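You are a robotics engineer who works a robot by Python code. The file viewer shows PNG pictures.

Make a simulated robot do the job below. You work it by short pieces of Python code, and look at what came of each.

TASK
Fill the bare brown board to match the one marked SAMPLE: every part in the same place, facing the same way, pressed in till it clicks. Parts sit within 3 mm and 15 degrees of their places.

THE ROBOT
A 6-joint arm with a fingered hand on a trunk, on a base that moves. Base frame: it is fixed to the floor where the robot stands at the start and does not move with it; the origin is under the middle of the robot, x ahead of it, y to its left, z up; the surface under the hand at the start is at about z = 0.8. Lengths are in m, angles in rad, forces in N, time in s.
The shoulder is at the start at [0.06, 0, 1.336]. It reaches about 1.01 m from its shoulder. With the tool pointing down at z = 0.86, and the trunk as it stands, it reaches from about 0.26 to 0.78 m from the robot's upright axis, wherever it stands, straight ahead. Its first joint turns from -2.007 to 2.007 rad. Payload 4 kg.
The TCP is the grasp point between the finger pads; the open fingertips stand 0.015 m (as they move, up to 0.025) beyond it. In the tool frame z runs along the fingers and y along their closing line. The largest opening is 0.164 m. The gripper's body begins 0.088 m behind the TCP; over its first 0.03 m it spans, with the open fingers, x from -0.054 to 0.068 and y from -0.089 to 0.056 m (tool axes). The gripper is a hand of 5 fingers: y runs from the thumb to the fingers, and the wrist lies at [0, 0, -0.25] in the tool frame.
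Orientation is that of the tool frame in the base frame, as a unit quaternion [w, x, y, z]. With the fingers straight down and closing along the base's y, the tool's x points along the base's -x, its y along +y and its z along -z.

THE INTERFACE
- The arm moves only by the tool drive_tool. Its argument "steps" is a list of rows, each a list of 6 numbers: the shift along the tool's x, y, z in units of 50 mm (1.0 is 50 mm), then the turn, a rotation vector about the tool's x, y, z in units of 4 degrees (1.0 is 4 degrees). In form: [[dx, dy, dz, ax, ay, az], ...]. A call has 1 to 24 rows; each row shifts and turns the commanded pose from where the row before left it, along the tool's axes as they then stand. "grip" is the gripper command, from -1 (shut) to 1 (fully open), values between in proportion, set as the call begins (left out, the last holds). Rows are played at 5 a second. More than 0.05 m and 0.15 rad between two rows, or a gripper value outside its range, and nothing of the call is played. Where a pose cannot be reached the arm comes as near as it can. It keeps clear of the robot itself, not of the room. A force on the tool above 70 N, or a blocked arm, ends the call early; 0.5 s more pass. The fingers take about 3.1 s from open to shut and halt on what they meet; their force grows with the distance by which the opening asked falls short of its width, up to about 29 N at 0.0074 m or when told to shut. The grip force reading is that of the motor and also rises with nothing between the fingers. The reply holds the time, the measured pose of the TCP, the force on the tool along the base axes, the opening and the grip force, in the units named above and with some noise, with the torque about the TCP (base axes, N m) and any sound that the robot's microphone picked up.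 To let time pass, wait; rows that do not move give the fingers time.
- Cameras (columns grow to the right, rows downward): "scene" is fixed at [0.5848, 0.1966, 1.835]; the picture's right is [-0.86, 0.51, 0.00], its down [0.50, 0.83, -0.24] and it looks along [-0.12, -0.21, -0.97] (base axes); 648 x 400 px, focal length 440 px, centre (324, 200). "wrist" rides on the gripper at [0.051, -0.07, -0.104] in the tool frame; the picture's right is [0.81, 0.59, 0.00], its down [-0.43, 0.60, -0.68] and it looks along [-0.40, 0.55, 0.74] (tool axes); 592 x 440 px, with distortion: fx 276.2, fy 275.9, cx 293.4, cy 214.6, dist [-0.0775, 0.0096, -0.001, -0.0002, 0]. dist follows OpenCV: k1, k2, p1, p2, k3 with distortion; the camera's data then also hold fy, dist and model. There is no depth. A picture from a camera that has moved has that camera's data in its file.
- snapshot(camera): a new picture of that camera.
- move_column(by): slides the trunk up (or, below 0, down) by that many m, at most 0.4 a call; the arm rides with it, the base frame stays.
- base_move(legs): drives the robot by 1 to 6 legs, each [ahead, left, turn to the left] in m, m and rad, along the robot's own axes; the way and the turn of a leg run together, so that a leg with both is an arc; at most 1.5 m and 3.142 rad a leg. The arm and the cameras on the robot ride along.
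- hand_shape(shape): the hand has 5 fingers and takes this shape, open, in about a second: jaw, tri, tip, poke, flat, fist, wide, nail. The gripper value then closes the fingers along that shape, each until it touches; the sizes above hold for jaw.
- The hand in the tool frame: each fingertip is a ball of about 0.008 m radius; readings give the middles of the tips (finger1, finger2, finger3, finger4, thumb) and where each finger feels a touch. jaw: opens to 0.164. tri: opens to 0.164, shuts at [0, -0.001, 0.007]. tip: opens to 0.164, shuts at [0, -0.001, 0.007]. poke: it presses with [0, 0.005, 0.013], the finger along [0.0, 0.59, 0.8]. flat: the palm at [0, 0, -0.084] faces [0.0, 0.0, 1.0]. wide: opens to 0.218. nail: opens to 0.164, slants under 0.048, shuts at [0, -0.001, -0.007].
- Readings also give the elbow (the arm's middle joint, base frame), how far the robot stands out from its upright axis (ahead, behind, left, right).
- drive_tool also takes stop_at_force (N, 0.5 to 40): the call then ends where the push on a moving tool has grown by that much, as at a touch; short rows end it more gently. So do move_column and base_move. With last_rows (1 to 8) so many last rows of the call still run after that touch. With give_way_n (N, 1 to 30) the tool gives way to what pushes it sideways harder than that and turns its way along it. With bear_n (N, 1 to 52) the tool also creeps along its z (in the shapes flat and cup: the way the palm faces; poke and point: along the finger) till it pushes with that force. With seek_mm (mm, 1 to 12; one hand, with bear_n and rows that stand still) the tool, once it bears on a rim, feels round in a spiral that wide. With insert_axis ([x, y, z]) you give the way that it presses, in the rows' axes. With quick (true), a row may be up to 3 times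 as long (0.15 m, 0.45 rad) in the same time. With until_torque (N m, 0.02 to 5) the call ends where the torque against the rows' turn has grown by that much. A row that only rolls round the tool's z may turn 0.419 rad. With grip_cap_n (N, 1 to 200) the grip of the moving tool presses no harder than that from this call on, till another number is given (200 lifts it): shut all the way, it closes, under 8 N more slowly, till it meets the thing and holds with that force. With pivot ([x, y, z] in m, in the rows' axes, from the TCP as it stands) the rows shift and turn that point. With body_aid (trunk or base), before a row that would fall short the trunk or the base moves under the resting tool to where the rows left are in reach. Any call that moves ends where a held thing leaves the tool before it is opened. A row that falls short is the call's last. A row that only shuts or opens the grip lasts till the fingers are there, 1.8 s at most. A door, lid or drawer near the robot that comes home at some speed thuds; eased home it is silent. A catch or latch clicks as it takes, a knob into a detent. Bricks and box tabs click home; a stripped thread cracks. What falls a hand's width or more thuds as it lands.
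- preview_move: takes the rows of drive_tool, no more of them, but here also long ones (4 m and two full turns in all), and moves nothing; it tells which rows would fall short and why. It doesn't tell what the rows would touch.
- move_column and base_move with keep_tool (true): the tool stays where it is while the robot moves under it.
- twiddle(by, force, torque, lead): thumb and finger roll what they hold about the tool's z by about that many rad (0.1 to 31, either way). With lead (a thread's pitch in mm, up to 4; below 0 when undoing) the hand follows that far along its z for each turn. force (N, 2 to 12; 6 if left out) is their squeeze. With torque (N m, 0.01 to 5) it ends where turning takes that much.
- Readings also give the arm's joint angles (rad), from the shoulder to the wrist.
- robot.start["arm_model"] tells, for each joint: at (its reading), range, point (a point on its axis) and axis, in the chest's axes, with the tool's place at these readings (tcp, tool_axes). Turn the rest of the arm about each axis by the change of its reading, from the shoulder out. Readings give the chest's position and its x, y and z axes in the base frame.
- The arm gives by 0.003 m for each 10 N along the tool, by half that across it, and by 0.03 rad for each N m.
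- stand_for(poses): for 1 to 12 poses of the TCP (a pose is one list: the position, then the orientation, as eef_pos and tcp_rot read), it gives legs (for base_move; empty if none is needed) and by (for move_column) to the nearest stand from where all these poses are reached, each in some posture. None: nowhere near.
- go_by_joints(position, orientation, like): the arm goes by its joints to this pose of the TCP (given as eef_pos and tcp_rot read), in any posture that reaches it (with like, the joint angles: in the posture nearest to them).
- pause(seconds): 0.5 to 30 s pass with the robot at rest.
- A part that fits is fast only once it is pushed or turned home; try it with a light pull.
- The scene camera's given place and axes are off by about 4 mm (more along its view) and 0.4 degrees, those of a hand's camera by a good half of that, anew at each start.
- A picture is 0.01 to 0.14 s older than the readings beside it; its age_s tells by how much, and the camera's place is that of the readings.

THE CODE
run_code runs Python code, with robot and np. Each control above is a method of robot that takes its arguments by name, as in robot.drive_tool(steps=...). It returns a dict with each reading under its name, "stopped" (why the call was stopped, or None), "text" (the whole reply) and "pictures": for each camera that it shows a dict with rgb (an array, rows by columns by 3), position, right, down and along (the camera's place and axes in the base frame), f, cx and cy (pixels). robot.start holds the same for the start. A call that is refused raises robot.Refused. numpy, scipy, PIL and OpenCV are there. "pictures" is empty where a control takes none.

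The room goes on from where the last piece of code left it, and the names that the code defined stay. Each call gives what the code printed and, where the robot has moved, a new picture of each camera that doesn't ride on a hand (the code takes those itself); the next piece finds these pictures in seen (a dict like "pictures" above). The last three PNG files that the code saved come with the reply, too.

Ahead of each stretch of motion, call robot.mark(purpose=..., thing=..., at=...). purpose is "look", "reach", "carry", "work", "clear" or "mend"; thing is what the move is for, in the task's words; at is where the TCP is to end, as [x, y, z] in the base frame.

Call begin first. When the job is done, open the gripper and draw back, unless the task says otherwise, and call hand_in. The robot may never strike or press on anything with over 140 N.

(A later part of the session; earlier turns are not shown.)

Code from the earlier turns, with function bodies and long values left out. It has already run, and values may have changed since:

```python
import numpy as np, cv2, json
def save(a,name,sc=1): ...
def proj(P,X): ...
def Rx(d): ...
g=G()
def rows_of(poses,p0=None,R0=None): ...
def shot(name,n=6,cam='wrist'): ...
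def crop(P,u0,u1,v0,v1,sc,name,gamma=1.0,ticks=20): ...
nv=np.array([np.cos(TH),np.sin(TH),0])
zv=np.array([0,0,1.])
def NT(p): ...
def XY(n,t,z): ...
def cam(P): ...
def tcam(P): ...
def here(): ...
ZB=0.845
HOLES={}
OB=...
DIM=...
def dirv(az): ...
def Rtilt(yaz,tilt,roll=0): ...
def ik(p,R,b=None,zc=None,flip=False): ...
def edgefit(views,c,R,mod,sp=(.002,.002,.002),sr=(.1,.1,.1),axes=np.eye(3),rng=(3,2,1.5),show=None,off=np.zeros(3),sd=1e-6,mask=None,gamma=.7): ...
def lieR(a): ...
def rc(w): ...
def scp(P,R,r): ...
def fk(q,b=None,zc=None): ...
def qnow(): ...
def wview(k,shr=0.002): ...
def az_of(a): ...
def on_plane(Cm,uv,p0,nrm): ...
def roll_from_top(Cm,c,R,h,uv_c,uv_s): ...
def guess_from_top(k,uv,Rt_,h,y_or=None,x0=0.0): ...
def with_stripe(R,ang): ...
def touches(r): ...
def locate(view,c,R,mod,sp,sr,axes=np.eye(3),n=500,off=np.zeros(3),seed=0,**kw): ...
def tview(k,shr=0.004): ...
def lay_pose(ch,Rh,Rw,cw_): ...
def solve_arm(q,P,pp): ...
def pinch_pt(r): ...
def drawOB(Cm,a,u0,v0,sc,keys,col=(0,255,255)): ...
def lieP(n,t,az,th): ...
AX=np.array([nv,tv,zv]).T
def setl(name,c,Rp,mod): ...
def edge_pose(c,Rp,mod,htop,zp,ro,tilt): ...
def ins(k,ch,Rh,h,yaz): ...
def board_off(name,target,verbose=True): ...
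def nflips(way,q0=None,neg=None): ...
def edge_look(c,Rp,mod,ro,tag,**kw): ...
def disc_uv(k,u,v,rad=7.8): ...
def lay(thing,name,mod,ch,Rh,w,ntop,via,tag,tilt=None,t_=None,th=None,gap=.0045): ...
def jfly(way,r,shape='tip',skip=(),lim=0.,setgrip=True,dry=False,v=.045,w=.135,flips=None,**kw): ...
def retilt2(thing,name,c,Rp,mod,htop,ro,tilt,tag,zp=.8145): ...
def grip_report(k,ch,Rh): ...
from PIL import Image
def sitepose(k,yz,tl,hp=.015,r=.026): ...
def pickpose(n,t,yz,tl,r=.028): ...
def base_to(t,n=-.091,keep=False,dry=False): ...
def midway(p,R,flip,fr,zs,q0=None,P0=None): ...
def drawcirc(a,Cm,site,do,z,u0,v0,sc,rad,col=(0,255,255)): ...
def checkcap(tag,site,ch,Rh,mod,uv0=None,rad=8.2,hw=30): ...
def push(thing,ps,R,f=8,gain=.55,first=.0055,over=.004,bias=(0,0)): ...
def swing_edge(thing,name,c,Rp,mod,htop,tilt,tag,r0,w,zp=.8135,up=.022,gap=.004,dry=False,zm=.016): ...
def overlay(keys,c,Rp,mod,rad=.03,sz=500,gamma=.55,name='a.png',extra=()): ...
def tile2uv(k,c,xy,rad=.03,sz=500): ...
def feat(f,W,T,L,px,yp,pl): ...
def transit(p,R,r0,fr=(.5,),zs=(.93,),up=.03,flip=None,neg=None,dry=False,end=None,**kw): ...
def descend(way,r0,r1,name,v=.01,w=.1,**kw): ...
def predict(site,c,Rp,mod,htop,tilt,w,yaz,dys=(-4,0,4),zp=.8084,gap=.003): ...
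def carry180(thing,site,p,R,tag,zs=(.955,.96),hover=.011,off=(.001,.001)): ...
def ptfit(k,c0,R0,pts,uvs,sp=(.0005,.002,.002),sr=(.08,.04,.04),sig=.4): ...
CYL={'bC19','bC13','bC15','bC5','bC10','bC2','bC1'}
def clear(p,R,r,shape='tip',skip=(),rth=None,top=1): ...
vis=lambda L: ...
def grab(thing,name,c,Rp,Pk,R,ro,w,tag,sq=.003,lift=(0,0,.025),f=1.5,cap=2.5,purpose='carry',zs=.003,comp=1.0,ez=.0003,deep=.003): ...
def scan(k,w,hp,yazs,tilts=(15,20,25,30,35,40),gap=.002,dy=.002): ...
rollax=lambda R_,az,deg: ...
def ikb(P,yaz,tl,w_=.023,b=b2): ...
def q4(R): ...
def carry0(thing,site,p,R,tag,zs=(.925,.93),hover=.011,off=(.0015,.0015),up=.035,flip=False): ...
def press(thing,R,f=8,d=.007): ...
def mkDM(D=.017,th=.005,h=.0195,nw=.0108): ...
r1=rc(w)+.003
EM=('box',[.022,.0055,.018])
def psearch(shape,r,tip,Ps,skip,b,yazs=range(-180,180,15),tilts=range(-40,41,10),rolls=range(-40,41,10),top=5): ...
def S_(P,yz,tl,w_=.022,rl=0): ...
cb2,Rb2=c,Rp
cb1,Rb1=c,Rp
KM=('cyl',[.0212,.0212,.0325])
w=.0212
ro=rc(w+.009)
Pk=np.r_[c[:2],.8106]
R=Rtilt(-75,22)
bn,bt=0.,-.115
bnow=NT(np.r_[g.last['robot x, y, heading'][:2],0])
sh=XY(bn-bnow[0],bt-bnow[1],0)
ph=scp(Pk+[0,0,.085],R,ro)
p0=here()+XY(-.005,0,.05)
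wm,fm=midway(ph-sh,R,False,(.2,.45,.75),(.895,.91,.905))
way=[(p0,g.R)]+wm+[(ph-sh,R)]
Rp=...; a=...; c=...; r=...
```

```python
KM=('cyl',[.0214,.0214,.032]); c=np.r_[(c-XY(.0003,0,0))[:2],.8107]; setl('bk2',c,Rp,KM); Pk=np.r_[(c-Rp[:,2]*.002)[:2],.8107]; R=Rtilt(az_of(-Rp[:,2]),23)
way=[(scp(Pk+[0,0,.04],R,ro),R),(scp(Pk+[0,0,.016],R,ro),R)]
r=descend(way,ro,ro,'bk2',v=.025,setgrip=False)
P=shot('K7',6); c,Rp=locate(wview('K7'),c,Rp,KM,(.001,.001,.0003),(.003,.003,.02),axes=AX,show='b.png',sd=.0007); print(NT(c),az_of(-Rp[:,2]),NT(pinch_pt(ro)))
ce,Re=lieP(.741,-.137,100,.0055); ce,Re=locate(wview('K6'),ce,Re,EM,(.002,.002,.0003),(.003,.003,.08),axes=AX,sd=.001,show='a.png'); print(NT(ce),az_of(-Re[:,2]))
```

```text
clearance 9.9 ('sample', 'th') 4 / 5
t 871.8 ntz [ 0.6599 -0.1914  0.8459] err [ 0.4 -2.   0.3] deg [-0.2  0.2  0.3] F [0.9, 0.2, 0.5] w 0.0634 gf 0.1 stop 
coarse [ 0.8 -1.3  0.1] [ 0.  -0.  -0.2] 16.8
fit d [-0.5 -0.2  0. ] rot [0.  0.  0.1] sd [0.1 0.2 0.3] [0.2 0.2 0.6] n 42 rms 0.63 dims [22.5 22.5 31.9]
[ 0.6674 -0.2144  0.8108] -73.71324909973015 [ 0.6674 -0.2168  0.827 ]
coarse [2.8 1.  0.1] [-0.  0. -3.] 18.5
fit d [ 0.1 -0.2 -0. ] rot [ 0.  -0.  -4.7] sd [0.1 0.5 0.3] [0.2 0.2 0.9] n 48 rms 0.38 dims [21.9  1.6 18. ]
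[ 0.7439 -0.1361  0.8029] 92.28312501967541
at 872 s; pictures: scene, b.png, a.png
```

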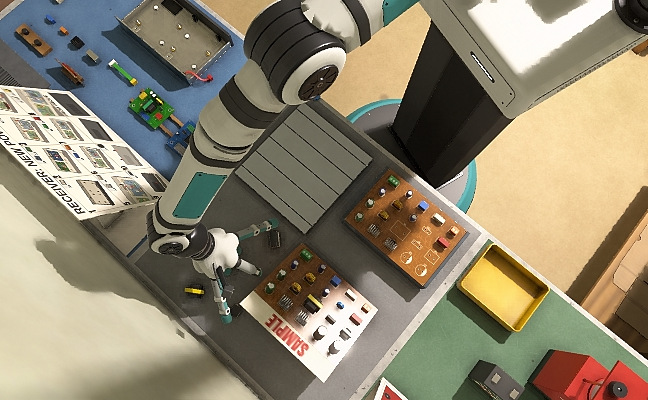

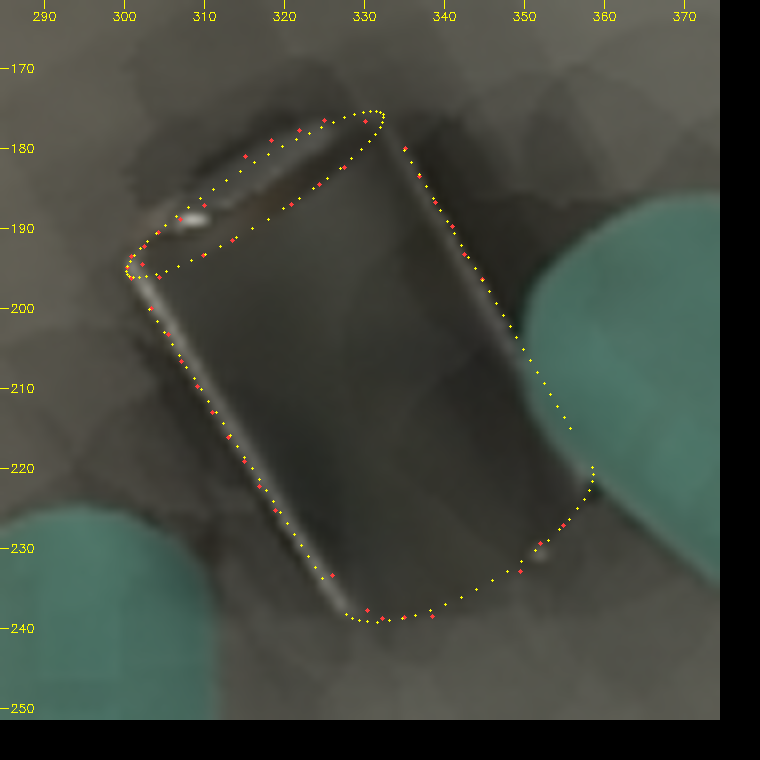

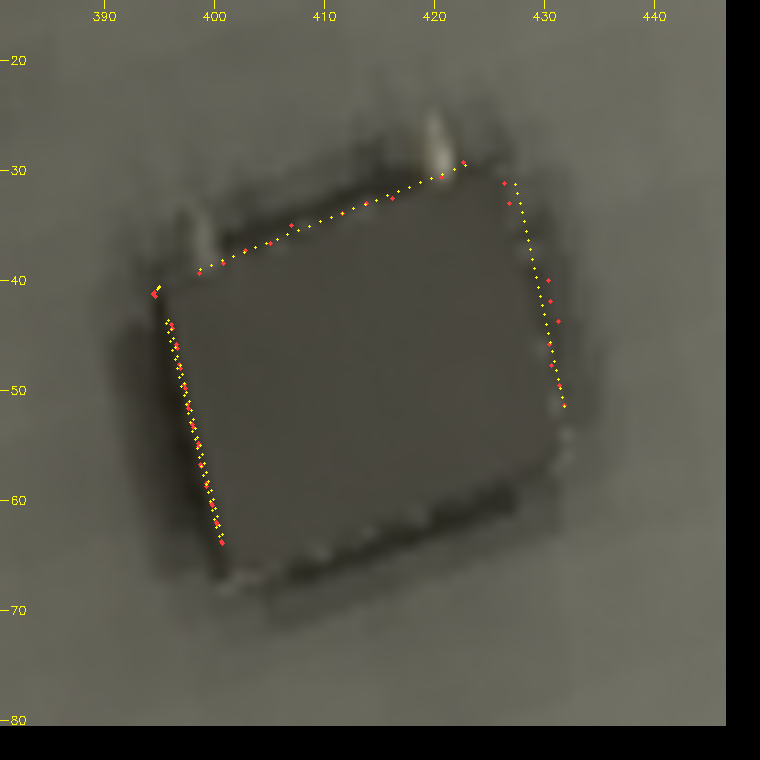

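```python
KM=('cyl',[.022,.022,.032]); w=.022; c=np.r_[c[:2],.811]; Pk=np.r_[(c-Rp[:,2]*.001)[:2],.811]
ch,Rh=grab('black capacitor for C2','bk2',c,Rp,Pk,R,ro,w,'K8',sq=.004,cap=12,deep=0,lift=(0,-.004,.04))
c3,R3=locate(tview('K8b'),ch,Rh,KM,(.0005,.0015,.0015),(.06,.005,.02),show='b.png'); grip_report('K8b',c3,R3); print([NT((g.R@R3)[:,i]).round(3) for i in range(3)])
```

```text
t 873.2 ntz [ 0.6612 -0.1897  0.8312] err [ 0.8  0.5 -1.7] deg [-0.3  0.1  0.3] F [0.3, 0.1, -0.1] w 0.0634 gf 0.0 stop 
t 874.4 ntz [ 0.6617 -0.1944  0.8337] err [ 0.3 -0.3  2.7] deg [-0.3  0.1  0.3] F [-0.1, 0.2, -0.1] w 0.0511 gf 0.1 stop 
    mean force: [-0.02, 0.31, -0.02]
t 875.9 ntz [ 0.6608 -0.1931  0.8269] err [-0.9  0.7 -1.1] deg [-0.3  0.1  0.3] F [0.4, -0.1, -1.0] w 0.0511 gf 0.1 stop 
pinch pt [ 0.6671 -0.2144  0.8099] want [ 0.6677 -0.2153  0.811 ]
t 877.0 ntz [ 0.6617 -0.1965  0.8259] err [-0.3  0.2  0.3] deg [-0.3  0.1  0.3] F [-0.2, 0.3, 0.3] w 0.0399 gf 0.0 stop 
    mean force: [-0.05, -0.03, -0.11]
    touch: [-, [0.0109, 0.0156, 0.0036], [-0.011, 0.0166, 0.0036], -, -]
t 879.3 ntz [ 0.6611 -0.2025  0.8641] err [-0.3 -1.9 -1.5] deg [-0.3  0.   0.3] F [0.3, -0.1, 0.1] w 0.0403 gf 0.0 stop 
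    touch: [-, [0.0108, 0.0221, 0.0046], [-0.0107, 0.0207, 0.0058], -, -]
[[0.0176, 0.0231, 0.0065], [-0.0169, 0.0221, 0.0067]] [0.0, -0.0285, 0.0063]
coarse [-0.2 -0.6 -1.1] [-6.2 -0.1  0.6] 19.7
fit d [-0.1 -0.4 -0.6] rot [-2.  -0.  -1.4] sd [0.3 0.7 0.5] [1.8 0.3 1.1] n 34 rms 0.74 dims [22. 22. 32.]
balls in part frame (mm) [[-17.5, -2.1, -0.1], [17.0, -1.5, 1.1]]
[array([-0.957, -0.29 , -0.007]), array([-0.047,  0.129,  0.99 ]), array([-0.287,  0.948, -0.137])]
at 880 s; pictures: scene, a.png, b.png
```

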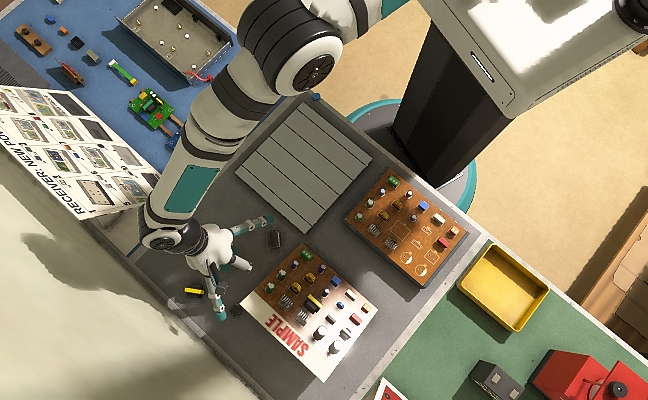

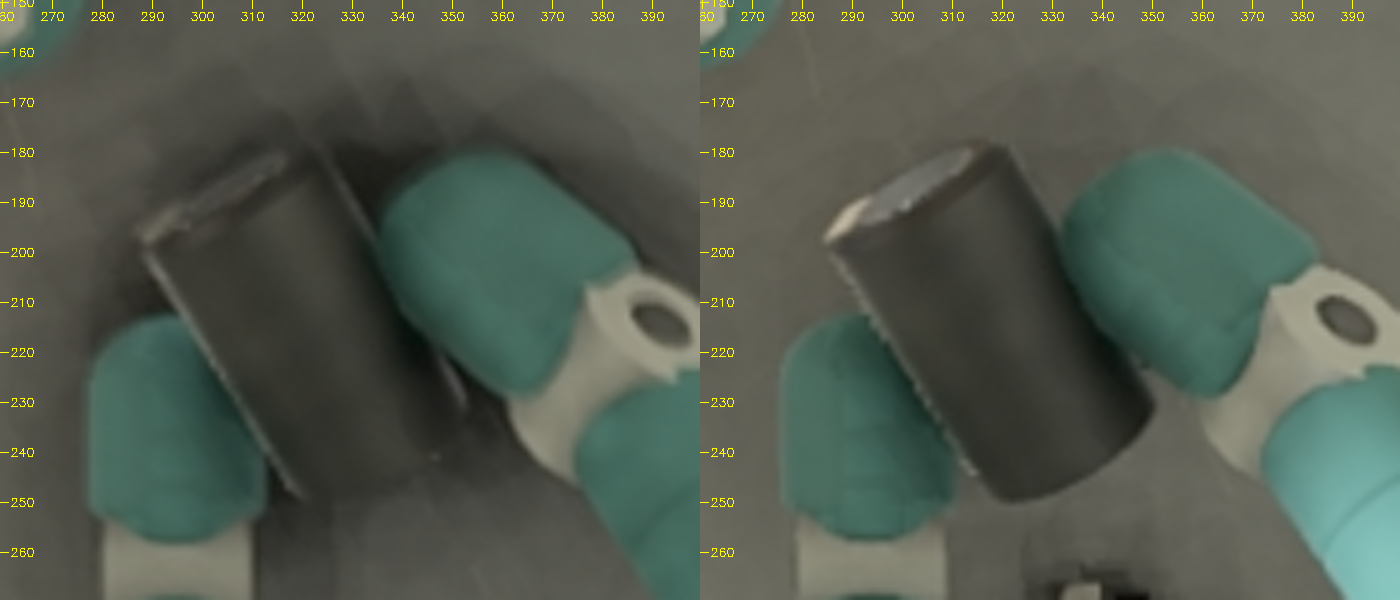

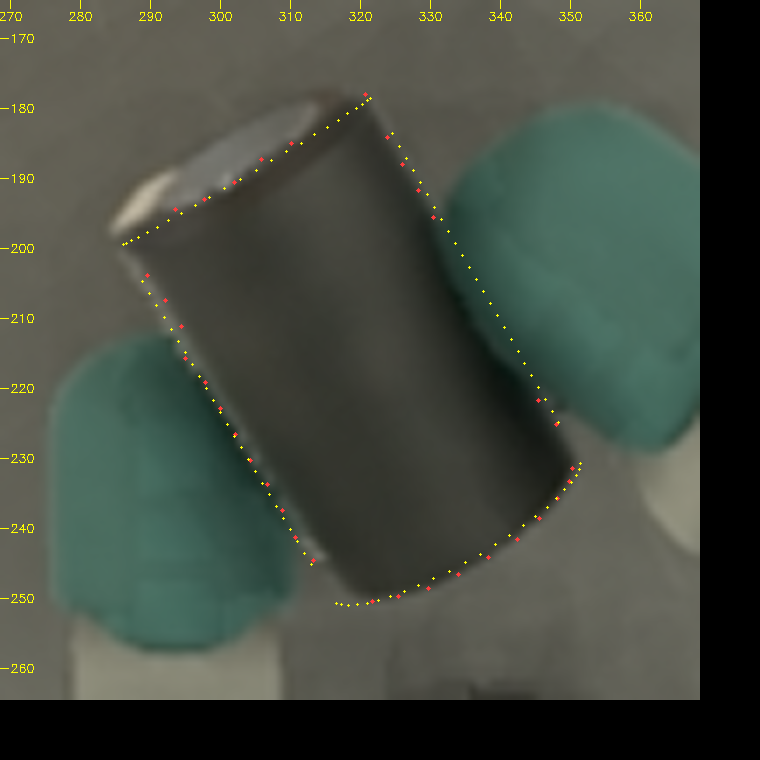

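```python
ch=(ch+c3)/2; TB=-.298
cw=XY(.2045+.016,TB,.811); pl,Rl=lay_pose(ch,Rh,lieR(nv),cw); Rl=Rtilt(az_of(Rl[:,1]),21); print(clear(pl,Rl,g.rl,top=3),clear(pl-Rl[:,1]*.809*(ro-g.rl),Rl,ro,top=3),ik(pl,Rl).round(2))
wm,fm=midway(pl+[0,0,.025],Rl,False,(.25,.5,.78),(.865,.862,.855))
c,Rp,ro=lay('black capacitor for C2','bk2',KM,ch,Rh,w,.2045,wm,'K9',tilt=21,t_=TB,gap=.004)
```

```text
[(3.2, 'table', 'f2'), (11.7, 'plate', 'f3'), (17.8, 'ldisc', 'f3')] [(3.2, 'table', 'f2'), (12.9, 'ldisc', 'f3'), (13.9, 'plate', 'f3')] [ 0.32  1.35  0.    2.06 -1.45  0.22  0.84]
[-0.14  1.35  0.    1.33 -0.04  0.78  0.76]
[-0.18  1.26  0.    1.7  -0.49  0.59  0.77]
[-0.05  1.23  0.    2.02 -1.    0.38  0.78]
lay yaz 0.3 tilt 22.6 roll -0.2
clearance -11.0 ('sample', 'f1') 3 / 15
Traceback (most recent call last):
  File "code418", line 4, in <module>
    c,Rp,ro=lay('black capacitor for C2','bk2',KM,ch,Rh,w,.2045,wm,'K9',tilt=21,t_=TB,gap=.004)
            ~~~^^^^^^^^^^^^^^^^^^^^^^^^^^^^^^^^^^^^^^^^^^^^^^^^^^^^^^^^^^^^^^^^^^^^^^^^^^^^^^^^
  File "code183", line 8, in lay
    r=jfly(way,g.rl,setgrip=False,v=.045,w=.145,flips=nflips(way))
  File "code188", line 2, in jfly
    ps=jpath(way,v,w,flips); Qr=g.Qr.copy(); safe(ps,r,shape,skip,lim)
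                                             ~~~~^^^^^^^^^^^^^^^^^^^^^
  File "code39", line 9, in safe
    if c[0][0]<lim: raise RuntimeError('too close')
                    ^^^^^^^^^^^^^^^^^^^^^^^^^^^^^^^
RuntimeError: too close
at 880 s; pictures: none, as the robot has not moved
```

```python
def viaj(p,R,flip,pts,q0=None):
    """waypoints: (fraction of the joint move, pinch point)"""
    q0=qnow() if q0 is None else q0; q1=ik(p,R,flip=flip); pp=np.array([0,.02,.007]); way=[]; fl=[]
    for f_,P_ in pts:
        q=solve_arm(q0+(q1-q0)*f_,np.array(P_),pp); way.append(fk(q)[:2]); fl.append(bool(abs(q[4])>np.pi/2))
    return way,fl
wm,fm=viaj(pl+[0,0,.025],Rl,False,[(.15,XY(.61,-.265,.872)),(.45,XY(.48,-.29,.868)),(.78,XY(.33,-.298,.857))])
c,Rp,ro=lay('black capacitor for C2','bk2',KM,ch,Rh,w,.2045,wm,'K9',tilt=21,t_=TB,gap=.004)
```

```text
lay yaz 0.3 tilt 22.6 roll -0.2
clearance 7.6 ('table', 'f2') 14 / 15
t 883.0 ntz [ 0.2016 -0.2983  0.829 ] err [ 0.1  0.1 -0.4] deg [-0.1 -0.1 -0.2] F [-0.2, -0.4, 0.1] w 0.0407 gf 0.1 stop 
    touch: [-, [0.0111, 0.0235, 0.0051], [-0.0108, 0.0231, 0.0054], -, -]
t 884.6 ntz [ 0.2003 -0.2981  0.8226] err [-1.3 -0.2 -6.4] deg [-0.1 -0.1 -0.2] F [0.2, 0.2, -0.5] w 0.0406 gf 0.1 stop stopped in row 5: the force on the tool changed by as much a
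    touch: [-, [0.0112, 0.022, 0.0053], [-0.0104, 0.0217, 0.0055], -, -]
vs plan [-1.2  0.3 -1.8]
t 886.6 ntz [ 0.1959 -0.2984  0.8271] err [0.8 0.  1.5] deg [-0.1 -0.1 -0.2] F [-0.5, 0.2, -0.5] w 0.0516 gf 0.0 stop 
    mean force: [0.04, -0.01, -0.23]
t 887.4 ntz [ 0.1936 -0.2959  0.8278] err [0.8 2.6 1.1] deg [-0.  -0.1 -0. ] F [0.6, 0.1, -1.4] w 0.0611 gf 0.1 stop 
    mean force: [-0.08, 0.2, 0.22]
x of f2,f3 [ 24.1 -23.5] free
coarse [ 0.5 -0.3  0.5] [ 0.1 -0.2  0.8] 23.1
fit d [-0.5  0.3  0.9] rot [-0.   0.6 -0.7] sd [0.2 0.2 0.5] [0.3 0.5 0.4] n 57 rms 0.55 dims [22. 22. 32.]
[ 0.2208 -0.2955  0.8123] 0.09755058163224159
at 887 s; pictures: scene, a.png, b.png
```

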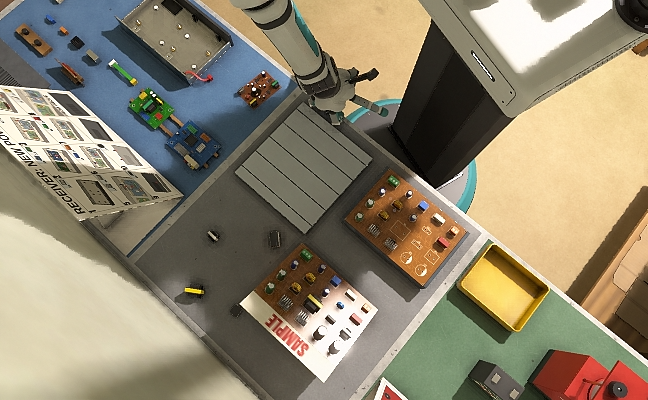

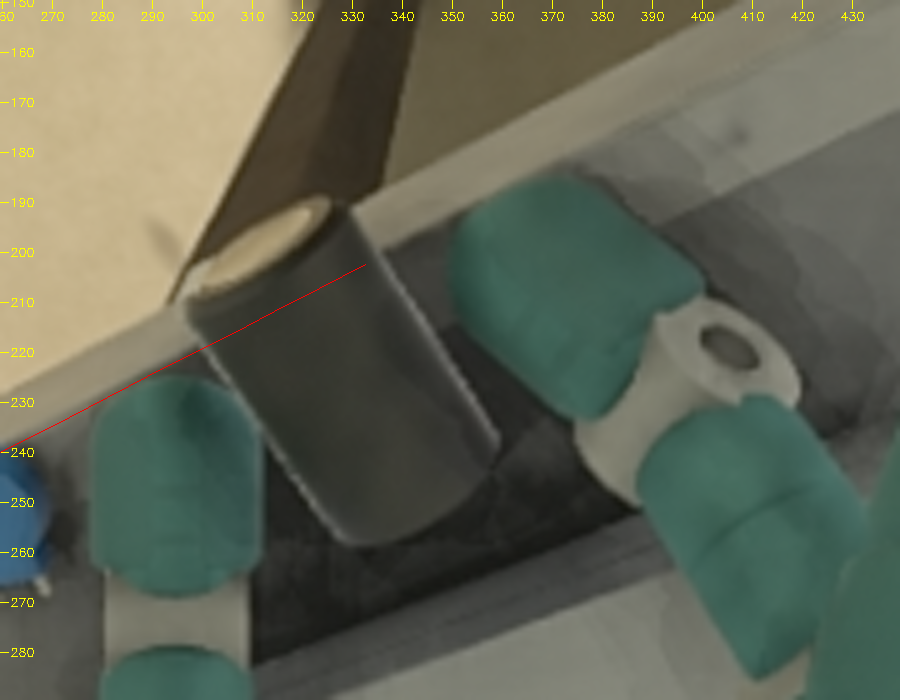

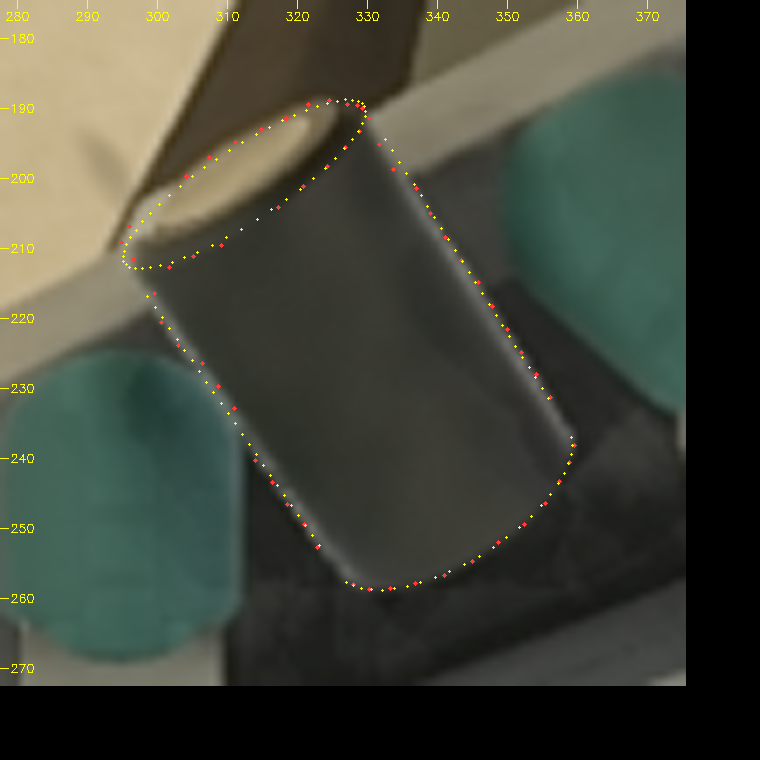

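```python
edge=np.array([XY(.215,t_,.8) for t_ in np.linspace(-.41,-.23,30)]); DIM['C2']=DIM['C1']=(22,22,32)
c=np.r_[(c+XY(0,-.0003,0))[:2],.811]; setl('bk2',c,Rp,KM)
predict('C2',c,Rp,KM,.0055,-63,w,180,dys=(-3,0,3),gap=.002,zp=.811)
c,Rp=retilt2('black capacitor for C2','bk2',c,Rp,KM,.0055,ro,-63,'K10',zp=.8145)
```

```text
ins yaz 178.5 tilt 26.6 roll -3.0 pinch h 26.5
  dy -3 [([2.13, 0.43, -0.62, -2.87], 0.13), ([2.13, -2.71, 0.62, 0.27], 0.15)] [(3.0, 'bQ3', 'f2'), (12.7, 'bQ3c', 'f2')] [(1.4, 'bQ3', 'f2'), (10.9, 'bQ3c', 'f2')] edge [(1.6, 'table', 'f2'), (19.8, 'ldisc', 'f3')]
ins yaz -179.9 tilt 26.6 roll 0.0 pinch h 26.5
  dy 0 [([2.11, 0.55, -0.59, -2.97], 0.04), ([2.11, -2.6, 0.59, 0.18], 0.27)] [(3.4, 'bQ3', 'f2'), (13.9, 'bQ3c', 'f2')] [(1.7, 'bQ3', 'f2'), (11.3, 'bQ3c', 'f2')] edge [(2.0, 'table', 'f3'), (19.7, 'ldisc', 'f3')]
ins yaz -178.4 tilt 26.6 roll 3.0 pinch h 26.5
  dy 3 [([2.09, 0.67, -0.56, -3.08], -0.07), ([2.09, -2.47, 0.56, 0.06], 0.39)] [(4.1, 'bQ3', 'f2'), (14.6, 'bQ3c', 'f2')] [(2.0, 'bQ3', 'f2'), (11.9, 'bQ3c', 'f2')] edge [(1.6, 'table', 'f3'), (19.6, 'ldisc', 'f3')]
clearance -23.4 ('table', 'f1') 33 / 89
Traceback (most recent call last):
  File "code420", line 4, in <module>
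    c,Rp=retilt2('black capacitor for C2','bk2',c,Rp,KM,.0055,ro,-63,'K10',zp=.8145)
         ~~~~~~~^^^^^^^^^^^^^^^^^^^^^^^^^^^^^^^^^^^^^^^^^^^^^^^^^^^^^^^^^^^^^^^^^^^^
  File "code188", line 16, in retilt2
    r=jfly(way,ro,flips=[False]*3,setgrip=False,skip=('l'+name,),w=.13); print(r['joint angles'])
  File "code188", line 2, in jfly
    ps=jpath(way,v,w,flips); Qr=g.Qr.copy(); safe(ps,r,shape,skip,lim)
                                             ~~~~^^^^^^^^^^^^^^^^^^^^^
  File "code39", line 9, in safe
    if c[0][0]<lim: raise RuntimeError('too close')
                    ^^^^^^^^^^^^^^^^^^^^^^^^^^^^^^^
RuntimeError: too close
at 887 s; pictures: none, as the robot has not moved
```

```python
def retilt2(thing,name,c,Rp,mod,htop,ro,tilt,tag,zp=.8145,dry=False,dy=0,skip=()):
    Pk,R,p=edge_pose(c,Rp,mod,htop,zp,ro,tilt); az=az_of(R[:,1])+dy; robot.mark(purpose='reach',thing=thing,at=list(p))
    t0=np.degrees(np.arcsin(-g.R[2,1])); P0=pinch_pt(ro); way=[]
    for s in(.4,.7,1):
        R_=Rtilt(az,t0+(tilt-t0)*s); way.append((scp(P0+(Pk-P0)*min(1,s*2.5)+[0,0,.002*np.sin(np.pi*s)],R_,ro),R_))
    fl=nflips(way)
    if dry: print(qnow().round(2),[ik(*x,flip=f).round(2) for x,f in zip(way,fl)])
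    r=jfly(way,ro,flips=fl,setgrip=False,skip=('l'+name,)+skip,w=.13,dry=dry)
    if dry: return
    print(r['joint angles']); return edge_look(c,Rp,mod,ro,tag)
retilt2('black capacitor for C2','bk2',c,Rp,KM,.0055,ro,-63,'K10',dry=True,dy=2)
```

```text
[ 0.33  1.35  0.    2.09 -1.55  0.22  0.93] [array([ 0.92,  1.44,  0.  ,  2.25, -0.35, -0.64, -0.97]), array([ 1.47,  1.61,  0.  ,  2.07, -1.13, -0.72, -0.87]), array([ 1.77,  1.84,  0.  ,  1.72, -1.87, -0.92, -0.46])]
clearance -2.9 ('table', 'f3') 3 / 18
Traceback (most recent call last):
  File "code421", line 11, in <module>
    retilt2('black capacitor for C2','bk2',c,Rp,KM,.0055,ro,-63,'K10',dry=True,dy=2)
    ~~~~~~~^^^^^^^^^^^^^^^^^^^^^^^^^^^^^^^^^^^^^^^^^^^^^^^^^^^^^^^^^^^^^^^^^^^^^^^^^
  File "code421", line 8, in retilt2
    r=jfly(way,ro,flips=fl,setgrip=False,skip=('l'+name,)+skip,w=.13,dry=dry)
  File "code188", line 2, in jfly
    ps=jpath(way,v,w,flips); Qr=g.Qr.copy(); safe(ps,r,shape,skip,lim)
                                             ~~~~^^^^^^^^^^^^^^^^^^^^^
  File "code39", line 9, in safe
    if c[0][0]<lim: raise RuntimeError('too close')
                    ^^^^^^^^^^^^^^^^^^^^^^^^^^^^^^^
RuntimeError: too close
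at 887 s; pictures: none, as the robot has not moved
```

```python
(CYL.add)('lbk2'); CYL.add('lbk1')
def viaj(p,R,flip,pts,q0=None,pp=None):
    q0=qnow() if q0 is None else q0; q1=ik(p,R,flip=flip); pp=np.array([0,.02,.007]) if pp is None else pp; way=[]; fl=[]
    for f_,P_ in pts:
        q=solve_arm(q0+(q1-q0)*f_,np.array(P_),pp); way.append(fk(q)[:2]); fl.append(bool(abs(q[4])>np.pi/2))
    return way,fl
def retilt3(thing,name,c,Rp,mod,htop,ro,tilt,tag,zp=.8145,dry=False,dy=0,rise=.005,skip=(),look=True):
    Pk,R,p=edge_pose(c,Rp,mod,htop,zp,ro,tilt); R=Rtilt(az_of(R[:,1])+dy,tilt); p=scp(Pk,R,ro); robot.mark(purpose='reach',thing=thing,at=list(p))
    f2=nflips([(p,R)])[0]; P0=pinch_pt(ro)
    way,fl=viaj(p,R,f2,[(s,P0+(Pk-P0)*min(1,s*2)+[0,0,rise*np.sin(np.pi*s)**.5]) for s in(.15,.3,.5,.7,.85)],pp=np.array([0,.809*ro,.007]))
    if dry: print([(round(az_of(R_[:,0])-90),round(np.degrees(np.arcsin(R_[2,0])))) for p_,R_ in way])
    r=jfly(way+[(p,R)],ro,flips=fl+[f2],setgrip=False,skip=skip,w=.13,dry=dry,lim=-.5)
    if dry: return
    print(r['joint angles'])
    if look: return edge_look(c,Rp,mod,ro,tag)
retilt3('black capacitor for C2','bk2',c,Rp,KM,.0055,ro,-63,'K10',dry=True,dy=2)
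```

```text
[(-1, 11), (0, 18), (4, 23), (8, 19), (7, 11)]
clearance -0.2 ('table', 'f3') 4 / 15
bump [0.007 0.014 0.021]
every row is in reach
fingertips at the last pose, as now bent (base frame): [[0.209, -0.129, 0.76], [0.283, -0.197, 0.813], [0.298, -0.24, 0.813], [0.285, -0.34, 0.761], [0.261, -0.229, 0.751]] 15
at 887 s; pictures: scene
```

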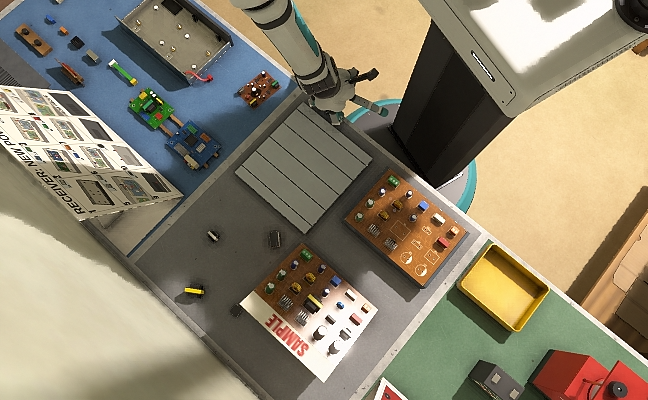

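```python
c,Rp=retilt3('black capacitor for C2','bk2',c,Rp,KM,.0055,ro,-63,'K10',dy=2,rise=.011)
save(crop(g.pics['K10'],290,350,185,245,14,None,.8,5),'b.png')
```

```text
clearance 0.8 ('lbk2', 'f3') 5 / 15
bump [0.007 0.014 0.021]
t 891.5 ntz [ 0.1887 -0.2974  0.7886] err [-0.7 -1.1 -0.9] deg [-1.3  0.5  0.1] F [0.2, -0.1, -0.7] w 0.0617 gf 0.1 stop 
[1.766, 1.834, 0.0, 1.744, -1.84, -0.909, -0.501]
coarse [ 0.2 -0.8 -0.1] [0.  0.  0.1] 25.9
fit d [ 3.1 -0.7  0.1] rot [ 0.  -0.1  0.4] sd [0.8 0.2 0.2] [0.3 0.3 0.4] n 53 rms 0.45 dims [22. 22. 32.]
[ 0.224  -0.2972  0.811 ] 0.6118517394041496 [ 0.2093 -0.2967  0.8136] [[0.0241, 0.0312, 0.0067], [-0.0235, 0.0315, 0.0068]]
at 892 s; pictures: scene, a.png, b.png
```

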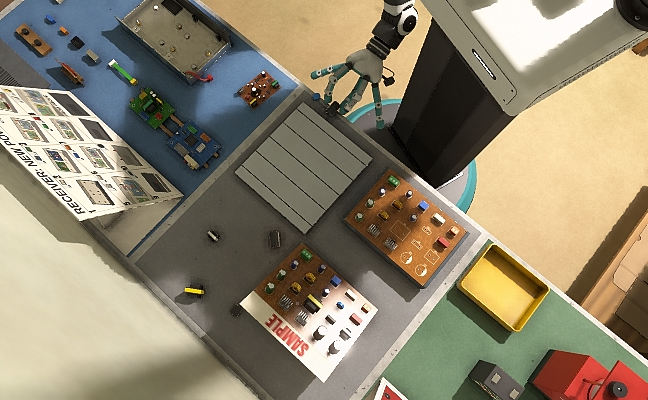

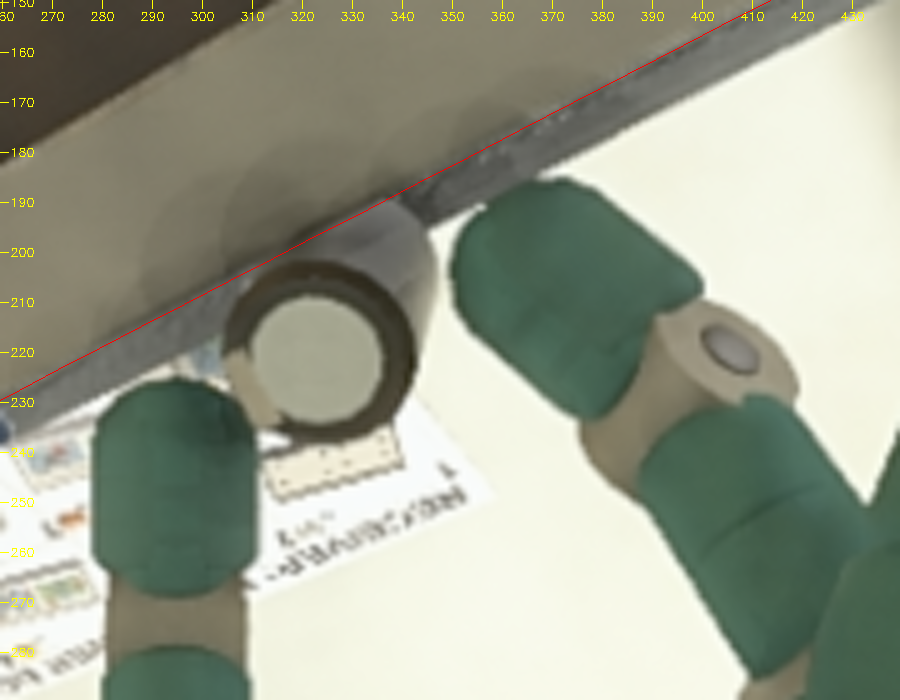

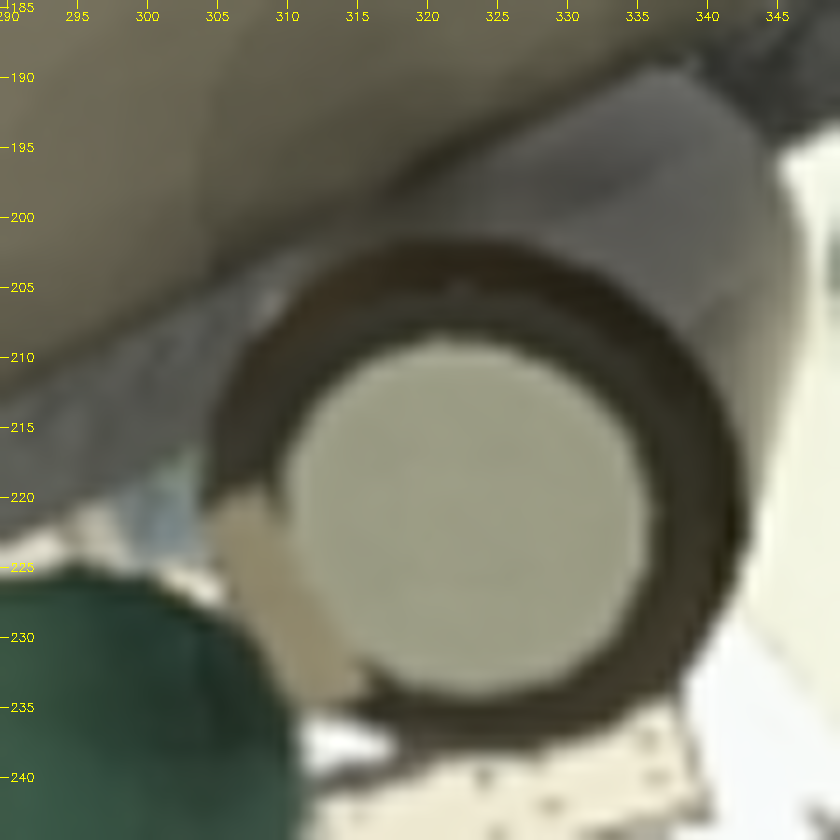

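```python
c=XY(.2215,-.2964,.811); Rp=lieR(dirv(.3)); setl('bk2',c,Rp,KM)
Pk,R,p=edge_pose(c,Rp,KM,.006,.811,ro,-63); R=Rtilt(2.3,-63)
robot.mark(purpose='reach',thing='black capacitor for C2',at=list(scp(Pk,R,rc(w))))
ch,Rh=grab('black capacitor for C2','bk2',c,Rp,Pk,R,ro,w,'K11',sq=.005,cap=18,deep=0,zs=.001,lift=(-.002,0,.025)); g.rf=g.rl
save(crop(g.pics['K11b'],285,350,178,243,13,None,.8,5),'b.png')
```

```text
t 892.3 ntz [ 0.1918 -0.2983  0.7863] err [ 1.1 -0.7 -0.7] deg [-1.2  0.4  0.4] F [0.4, -0.1, -0.2] w 0.0617 gf 0.0 stop 
t 893.1 ntz [ 0.1921 -0.2966  0.7921] err [-1.   0.3  1.1] deg [-1.2  0.4  0.4] F [-0.3, 0.4, -0.5] w 0.0519 gf 0.0 stop 
    mean force: [0.1, 0.0, -0.08]
t 893.9 ntz [ 0.1947 -0.2974  0.7882] err [ 1.7  0.4 -1.8] deg [-1.2  0.4  0.4] F [0.1, 0.1, 0.1] w 0.0513 gf 0.1 stop 
pinch pt [ 0.2133 -0.2966  0.8092] want [ 0.2115 -0.2965  0.811 ]
t 895.2 ntz [ 0.1958 -0.2967  0.7957] err [-1.3  0.1  2.7] deg [-1.2  0.3  0.4] F [0.1, -0.8, 3.8] w 0.0365 gf 0.1 stop 
    mean force: [0.32, -0.32, 2.44]
    touch: [-, [0.0118, 0.0152, 0.0014], [-0.0109, 0.0163, 0.003], -, -]
t 896.7 ntz [ 0.1945 -0.2975  0.8181] err [-0.4 -0.4  0.1] deg [-1.3  0.5  0.5] F [-0.2, -0.6, 0.6] w 0.0405 gf 0.1 stop 
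    touch: [-, [0.0108, 0.0235, 0.0061], [-0.0111, 0.0231, 0.0067], -, -]
[[0.0165, 0.0232, 0.0073], [-0.0161, 0.0228, 0.0057]] [-0.0001, -0.0271, 0.0059]
at 897 s; pictures: scene, a.png, b.png
```

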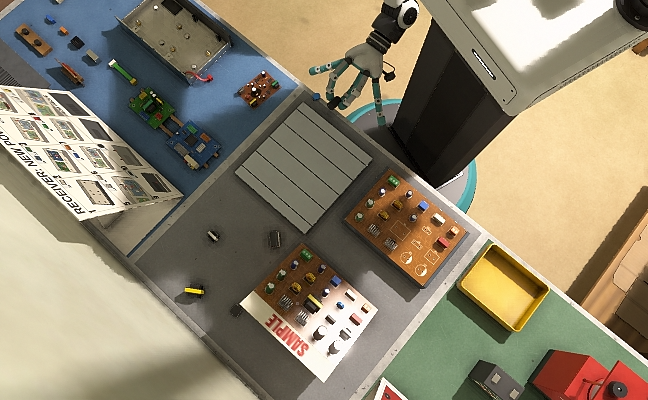

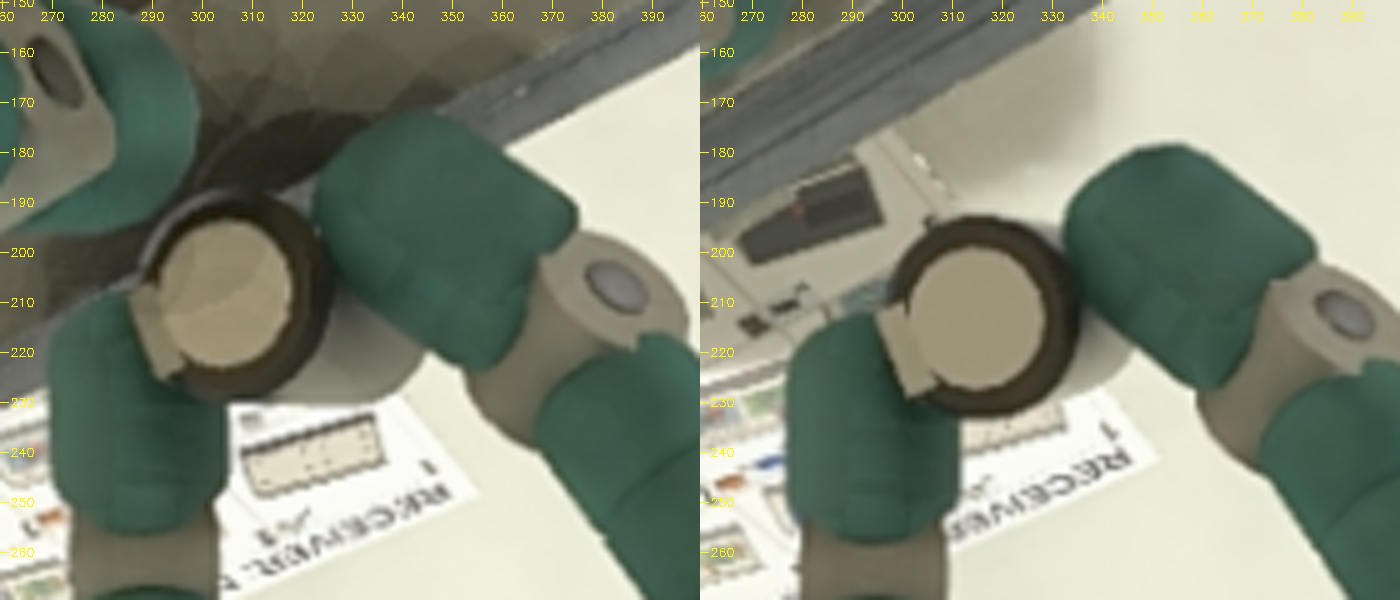

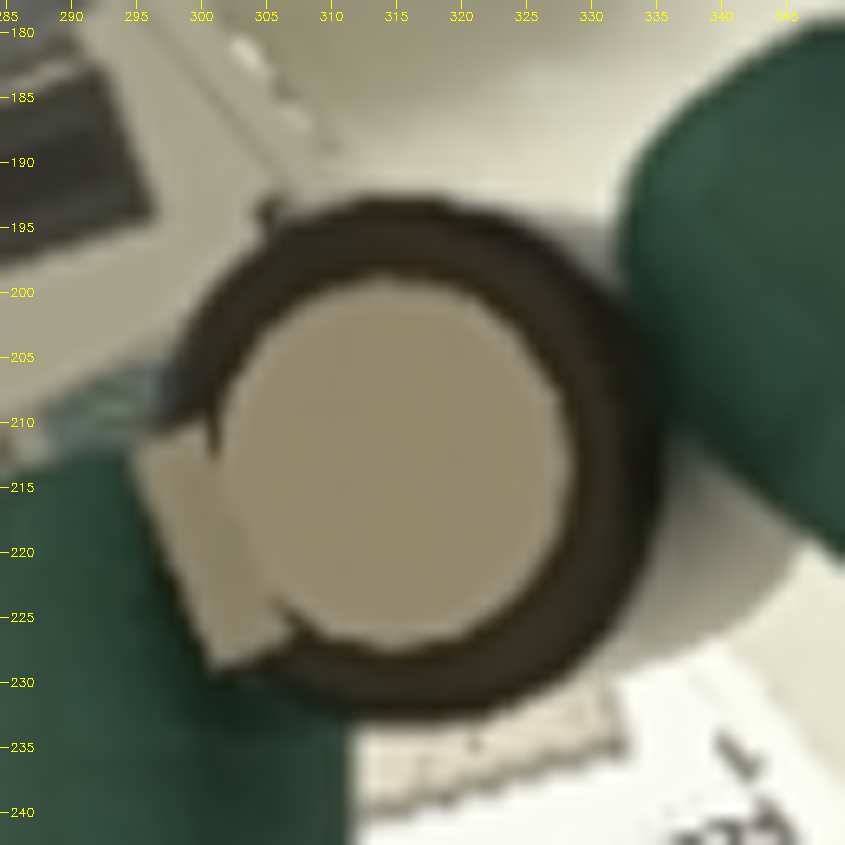

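```python
uvc,rad=disc_uv('K11b',314.7,213,14); print(uvc,rad)
uvc=np.array([314.8,213.0]); best=None
R0=Rx(-22)@Rh; print(R0[:,2],Rh[:,2])
c1=guess_from_top('K11b',uvc,R0,.032,x0=0.)
c1,R1=locate(tview('K11b',.002),c1,R0,KM,(.0005,.0015,.0015),(.15,.03,.05),show='b.png',gamma=.6)
ang,v=roll_from_top(tcam('K11b'),c1,R1,.032,uvc,np.array([301.0,219.0])); R1=with_stripe(R1,ang); print(ang); grip_report('K11b',c1,R1)
p,R=ins('C2',c1,R1,.032,180); r1=rc(w+.004); print('stripe az',az_of((R@R1)[:,0]),clear(p,R,g.rf,top=3),clear(p-R[:,1]*.809*(r1-g.rf),R,r1,top=3),ik(p,R,flip=True).round(2),ik(p,R).round(2))
```

```text
[314.6803 213.1831] 13.7318178845073
[ 0.0407 -0.7606 -0.648 ] [ 0.0407 -0.4624 -0.8857]
coarse [ 0.2 -0.   1.4] [ 5.4  0.4 -0.8] 26.4
fit d [-0.8  0.4  0.6] rot [-1.  -0.6  1.7] sd [0.4 0.5 0.5] [0.4 1.7 2.2] n 40 rms 0.34 dims [22. 22. 32.]
-1.7377103100527862
balls in part frame (mm) [[-17.1, -0.7, 11.9], [15.4, 2.0, 11.5]]
ins yaz -173.5 tilt 45.0 roll 3.2 pinch h 28.0
stripe az 90.0 [(3.3, 'bQ3', 'f2'), (13.8, 'bQ3c', 'f2'), (19.6, 'bC11', 'f3')] [(1.0, 'bQ3', 'f2'), (12.2, 'bQ3c', 'f2'), (19.9, 'holder', 'f3')] [-1.19  1.32  0.    2.12 -2.44  1.01  0.2 ] [-1.19  1.32  0.    2.12  0.7  -1.01 -2.94]
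at 897 s; pictures: b.png
```

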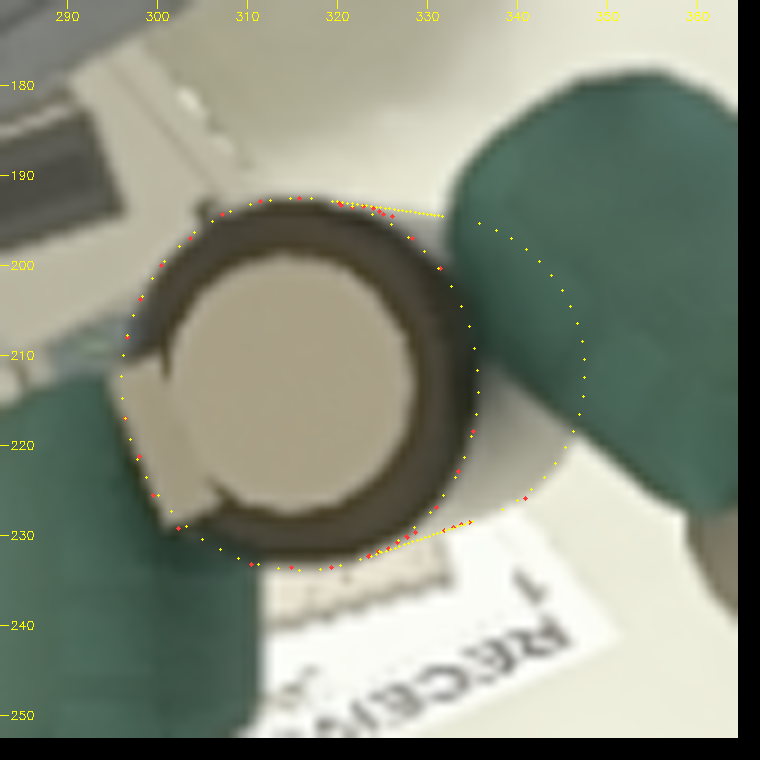

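```python
Cm=cam('Q7'); do=board_off('Q7','C2',False); H=XY(*HOLES['C2'][:2],ZB)+do
print([round(np.linalg.norm(on_plane(Cm,np.array(u),H,zv)-H)*1e3,1) for u in((268,210.8),(254.3,224),(275,242.3),(280,214.7))])
Cm=cam('G8'); do=board_off('G8','C10',False); H=XY(*HOLES['C10'][:2],ZB)+do
print([round(np.linalg.norm(on_plane(Cm,np.array(u),H,zv)-H)*1e3,1) for u in((323,173.8),(310.7,182),(333,178))])
for D in(.0214,.022):
    KS=('cyl',[D,D,.0303]); cs,Rs=edgefit([tview('K11b',.002)],c1-R1[:,2]*.001+[.0005,0,0],R1,KS,sp=(.0005,.002,.002),sr=(.06,.03,.02),rng=(1.75,1.5),show='b.png',gamma=.6)
    c2=cs+Rs[:,2]*.00085; grip_report('K11b',c2,Rs); print(D,(c2*1e3).round(1),Rs[:,2].round(3),'top uv',proj(tcam('K11b'),c2+Rs[:,2]*.016).round(1),'base',((c2-Rs[:,2]*.02)*1e3).round(1))
print('first',((c1-R1[:,2]*.02)*1e3).round(1))
```

```text
[np.float64(12.2), np.float64(12.6), np.float64(12.2), np.float64(12.3)]
[np.float64(9.2), np.float64(9.4), np.float64(8.7)]
fit d [ 0.2 -2.3 -2.6] rot [-0.2 -0.8  0.3] sd [0.3 0.6 0.7] [0.5 1.5 1.1] n 37 rms 0.54 dims [21.4 21.4 30.3]
balls in part frame (mm) [[-16.5, -0.8, 8.8], [16.1, 1.7, 8.0]]
0.0214 [-0.5 28.6 12.7] [ 0.07  -0.71  -0.701] top uv [314.8 213.1] base [-1.9 42.8 26.7]
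fit d [-0.6 -1.  -1. ] rot [-0.1 -0.5  0.2] sd [0.4 0.5 0.6] [0.5 1.5 1.1] n 38 rms 0.33 dims [22.  22.  30.3]
balls in part frame (mm) [[-17.2, -0.6, 10.8], [15.3, 2.0, 10.1]]
0.022 [-1.4 29.9 14.3] [ 0.065 -0.709 -0.703] top uv [314.4 213.3] base [-2.7 44.  28.4]
first [-2.4 44.9 29.3]
at 897 s; pictures: b.png
```

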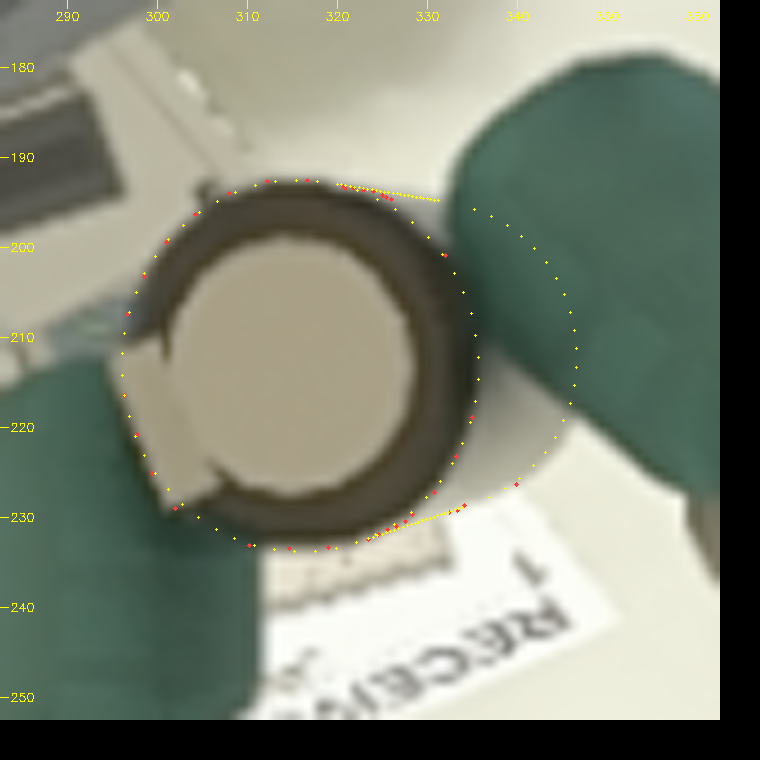

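```python
KM=('cyl',[.0217,.0217,.032]); KS=('cyl',[.0217,.0217,.0303]); DIM['C2']=DIM['C1']=(21.7,21.7,32)
def fitK(k,ch,Rh,sp=(.0005,.0015,.0015),sr=(.05,.025,.02),show='b.png'):
    cs,Rs=edgefit([tview(k,.002)],ch-Rh[:,2]*.00085,Rh,KS,sp=sp,sr=sr,rng=(1.75,1.5),show=show,gamma=.6); c2=cs+Rs[:,2]*.00085; grip_report(k,c2,Rs); return c2,Rs
ch,Rh=fitK('K11b',np.array([-.0008,.029,.0132]),Rs,sp=(.0004,.001,.001))
ang,v=roll_from_top(tcam('K11b'),ch,Rh,.032,np.array([314.7,213.1]),np.array([301.0,219.1])); print(ang,(ch*1e3).round(1)); Rh=with_stripe(Rh,ang)
p,R=ins('C2',ch,Rh,.032,180)
def carryx(thing,site,p,R,tag,pts,hover=.011,off=(.0015,.0015),up=.04,flip=None,dry=False,rise=.03):
    robot.mark(purpose='carry',thing=thing,at=list(p)); o=XY(off[0],off[1],0); flip=nflips([(p,R)])[0] if flip is None else flip
    way,fl=viaj(p+[0,0,up],R,flip,pts); w0=[(here()+XY(0,0,rise),g.R)] if rise else []
    way=w0+way+[(p+o+[0,0,up],R),(p+o+[0,0,hover],R)]; fl=nflips(w0)+fl+[flip,flip]
    r=jfly(way,g.rf,flips=fl,w=.149,setgrip=False,dry=dry)
    if dry: print(robot.preview_move(steps=rows_of(r[::2][:24]))['text'][:150]); print(g.Qr.round(2)[::4]); return
    print(r['joint angles'])
    if r['stopped'] or not touches(r): return r,None
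    P=shot(tag,6); do=board_off(tag,site); return r,do
ptsC=[(.3,XY(.30,-.20,.94)),(.7,XY(.39,-.03,.95))]
carryx('black capacitor for C2','C2',p,R,'K12',ptsC,flip=True,dry=True)
```

```text
fit d [-0.  -0.3 -0.3] rot [ 0.  -0.4  0.2] sd [0.3 0.4 0.4] [0.5 1.2 1. ] n 42 rms 0.36 dims [21.7 21.7 30.3]
balls in part frame (mm) [[-16.7, -0.7, 9.1], [15.8, 1.8, 8.2]]
-0.05647477717502127 [-0.8 28.7 12.9]
ins yaz -172.8 tilt 45.1 roll 4.1 pinch h 24.9
clearance 8.3 ('bQ3', 'f2') 28 / 29
bump [-0.021 -0.014]
every row is in reach
fingertips at the last pose, as now bent (base frame): [[0.424, 0.009, 0.989], [0.374, 0.098, 0.936], [0.372, 0.132, 0.933], [0.415, 0.233, 0.962], [0.418, 0.119, 0.956]] 29
every row is in reach
fingertips at the last pose, as now bent (base frame): [[0.426, 0.108, 0.936], [0.365, 0.182, 0.873], [0.352, 0.213, 0.87], [0.3
[[ 1.74  1.71  0.    1.89 -1.82 -0.92 -0.51]
 [ 1.31  1.47  0.    2.04 -1.87 -0.76 -0.45]
 [ 0.85  1.24  0.    2.15 -1.93 -0.57 -0.38]
 [ 0.37  1.03  0.    2.25 -2.   -0.35 -0.3 ]
 [-0.12  0.93  0.    2.3  -2.08 -0.1  -0.21]
 [-0.6   0.89  0.    2.32 -2.17  0.21 -0.1 ]
 [-1.01  1.02  0.    2.29 -2.3   0.64  0.04]
 [-1.2   1.3   0.    2.13 -2.41  0.99  0.17]]
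at 897 s; pictures: scene, b.png
```

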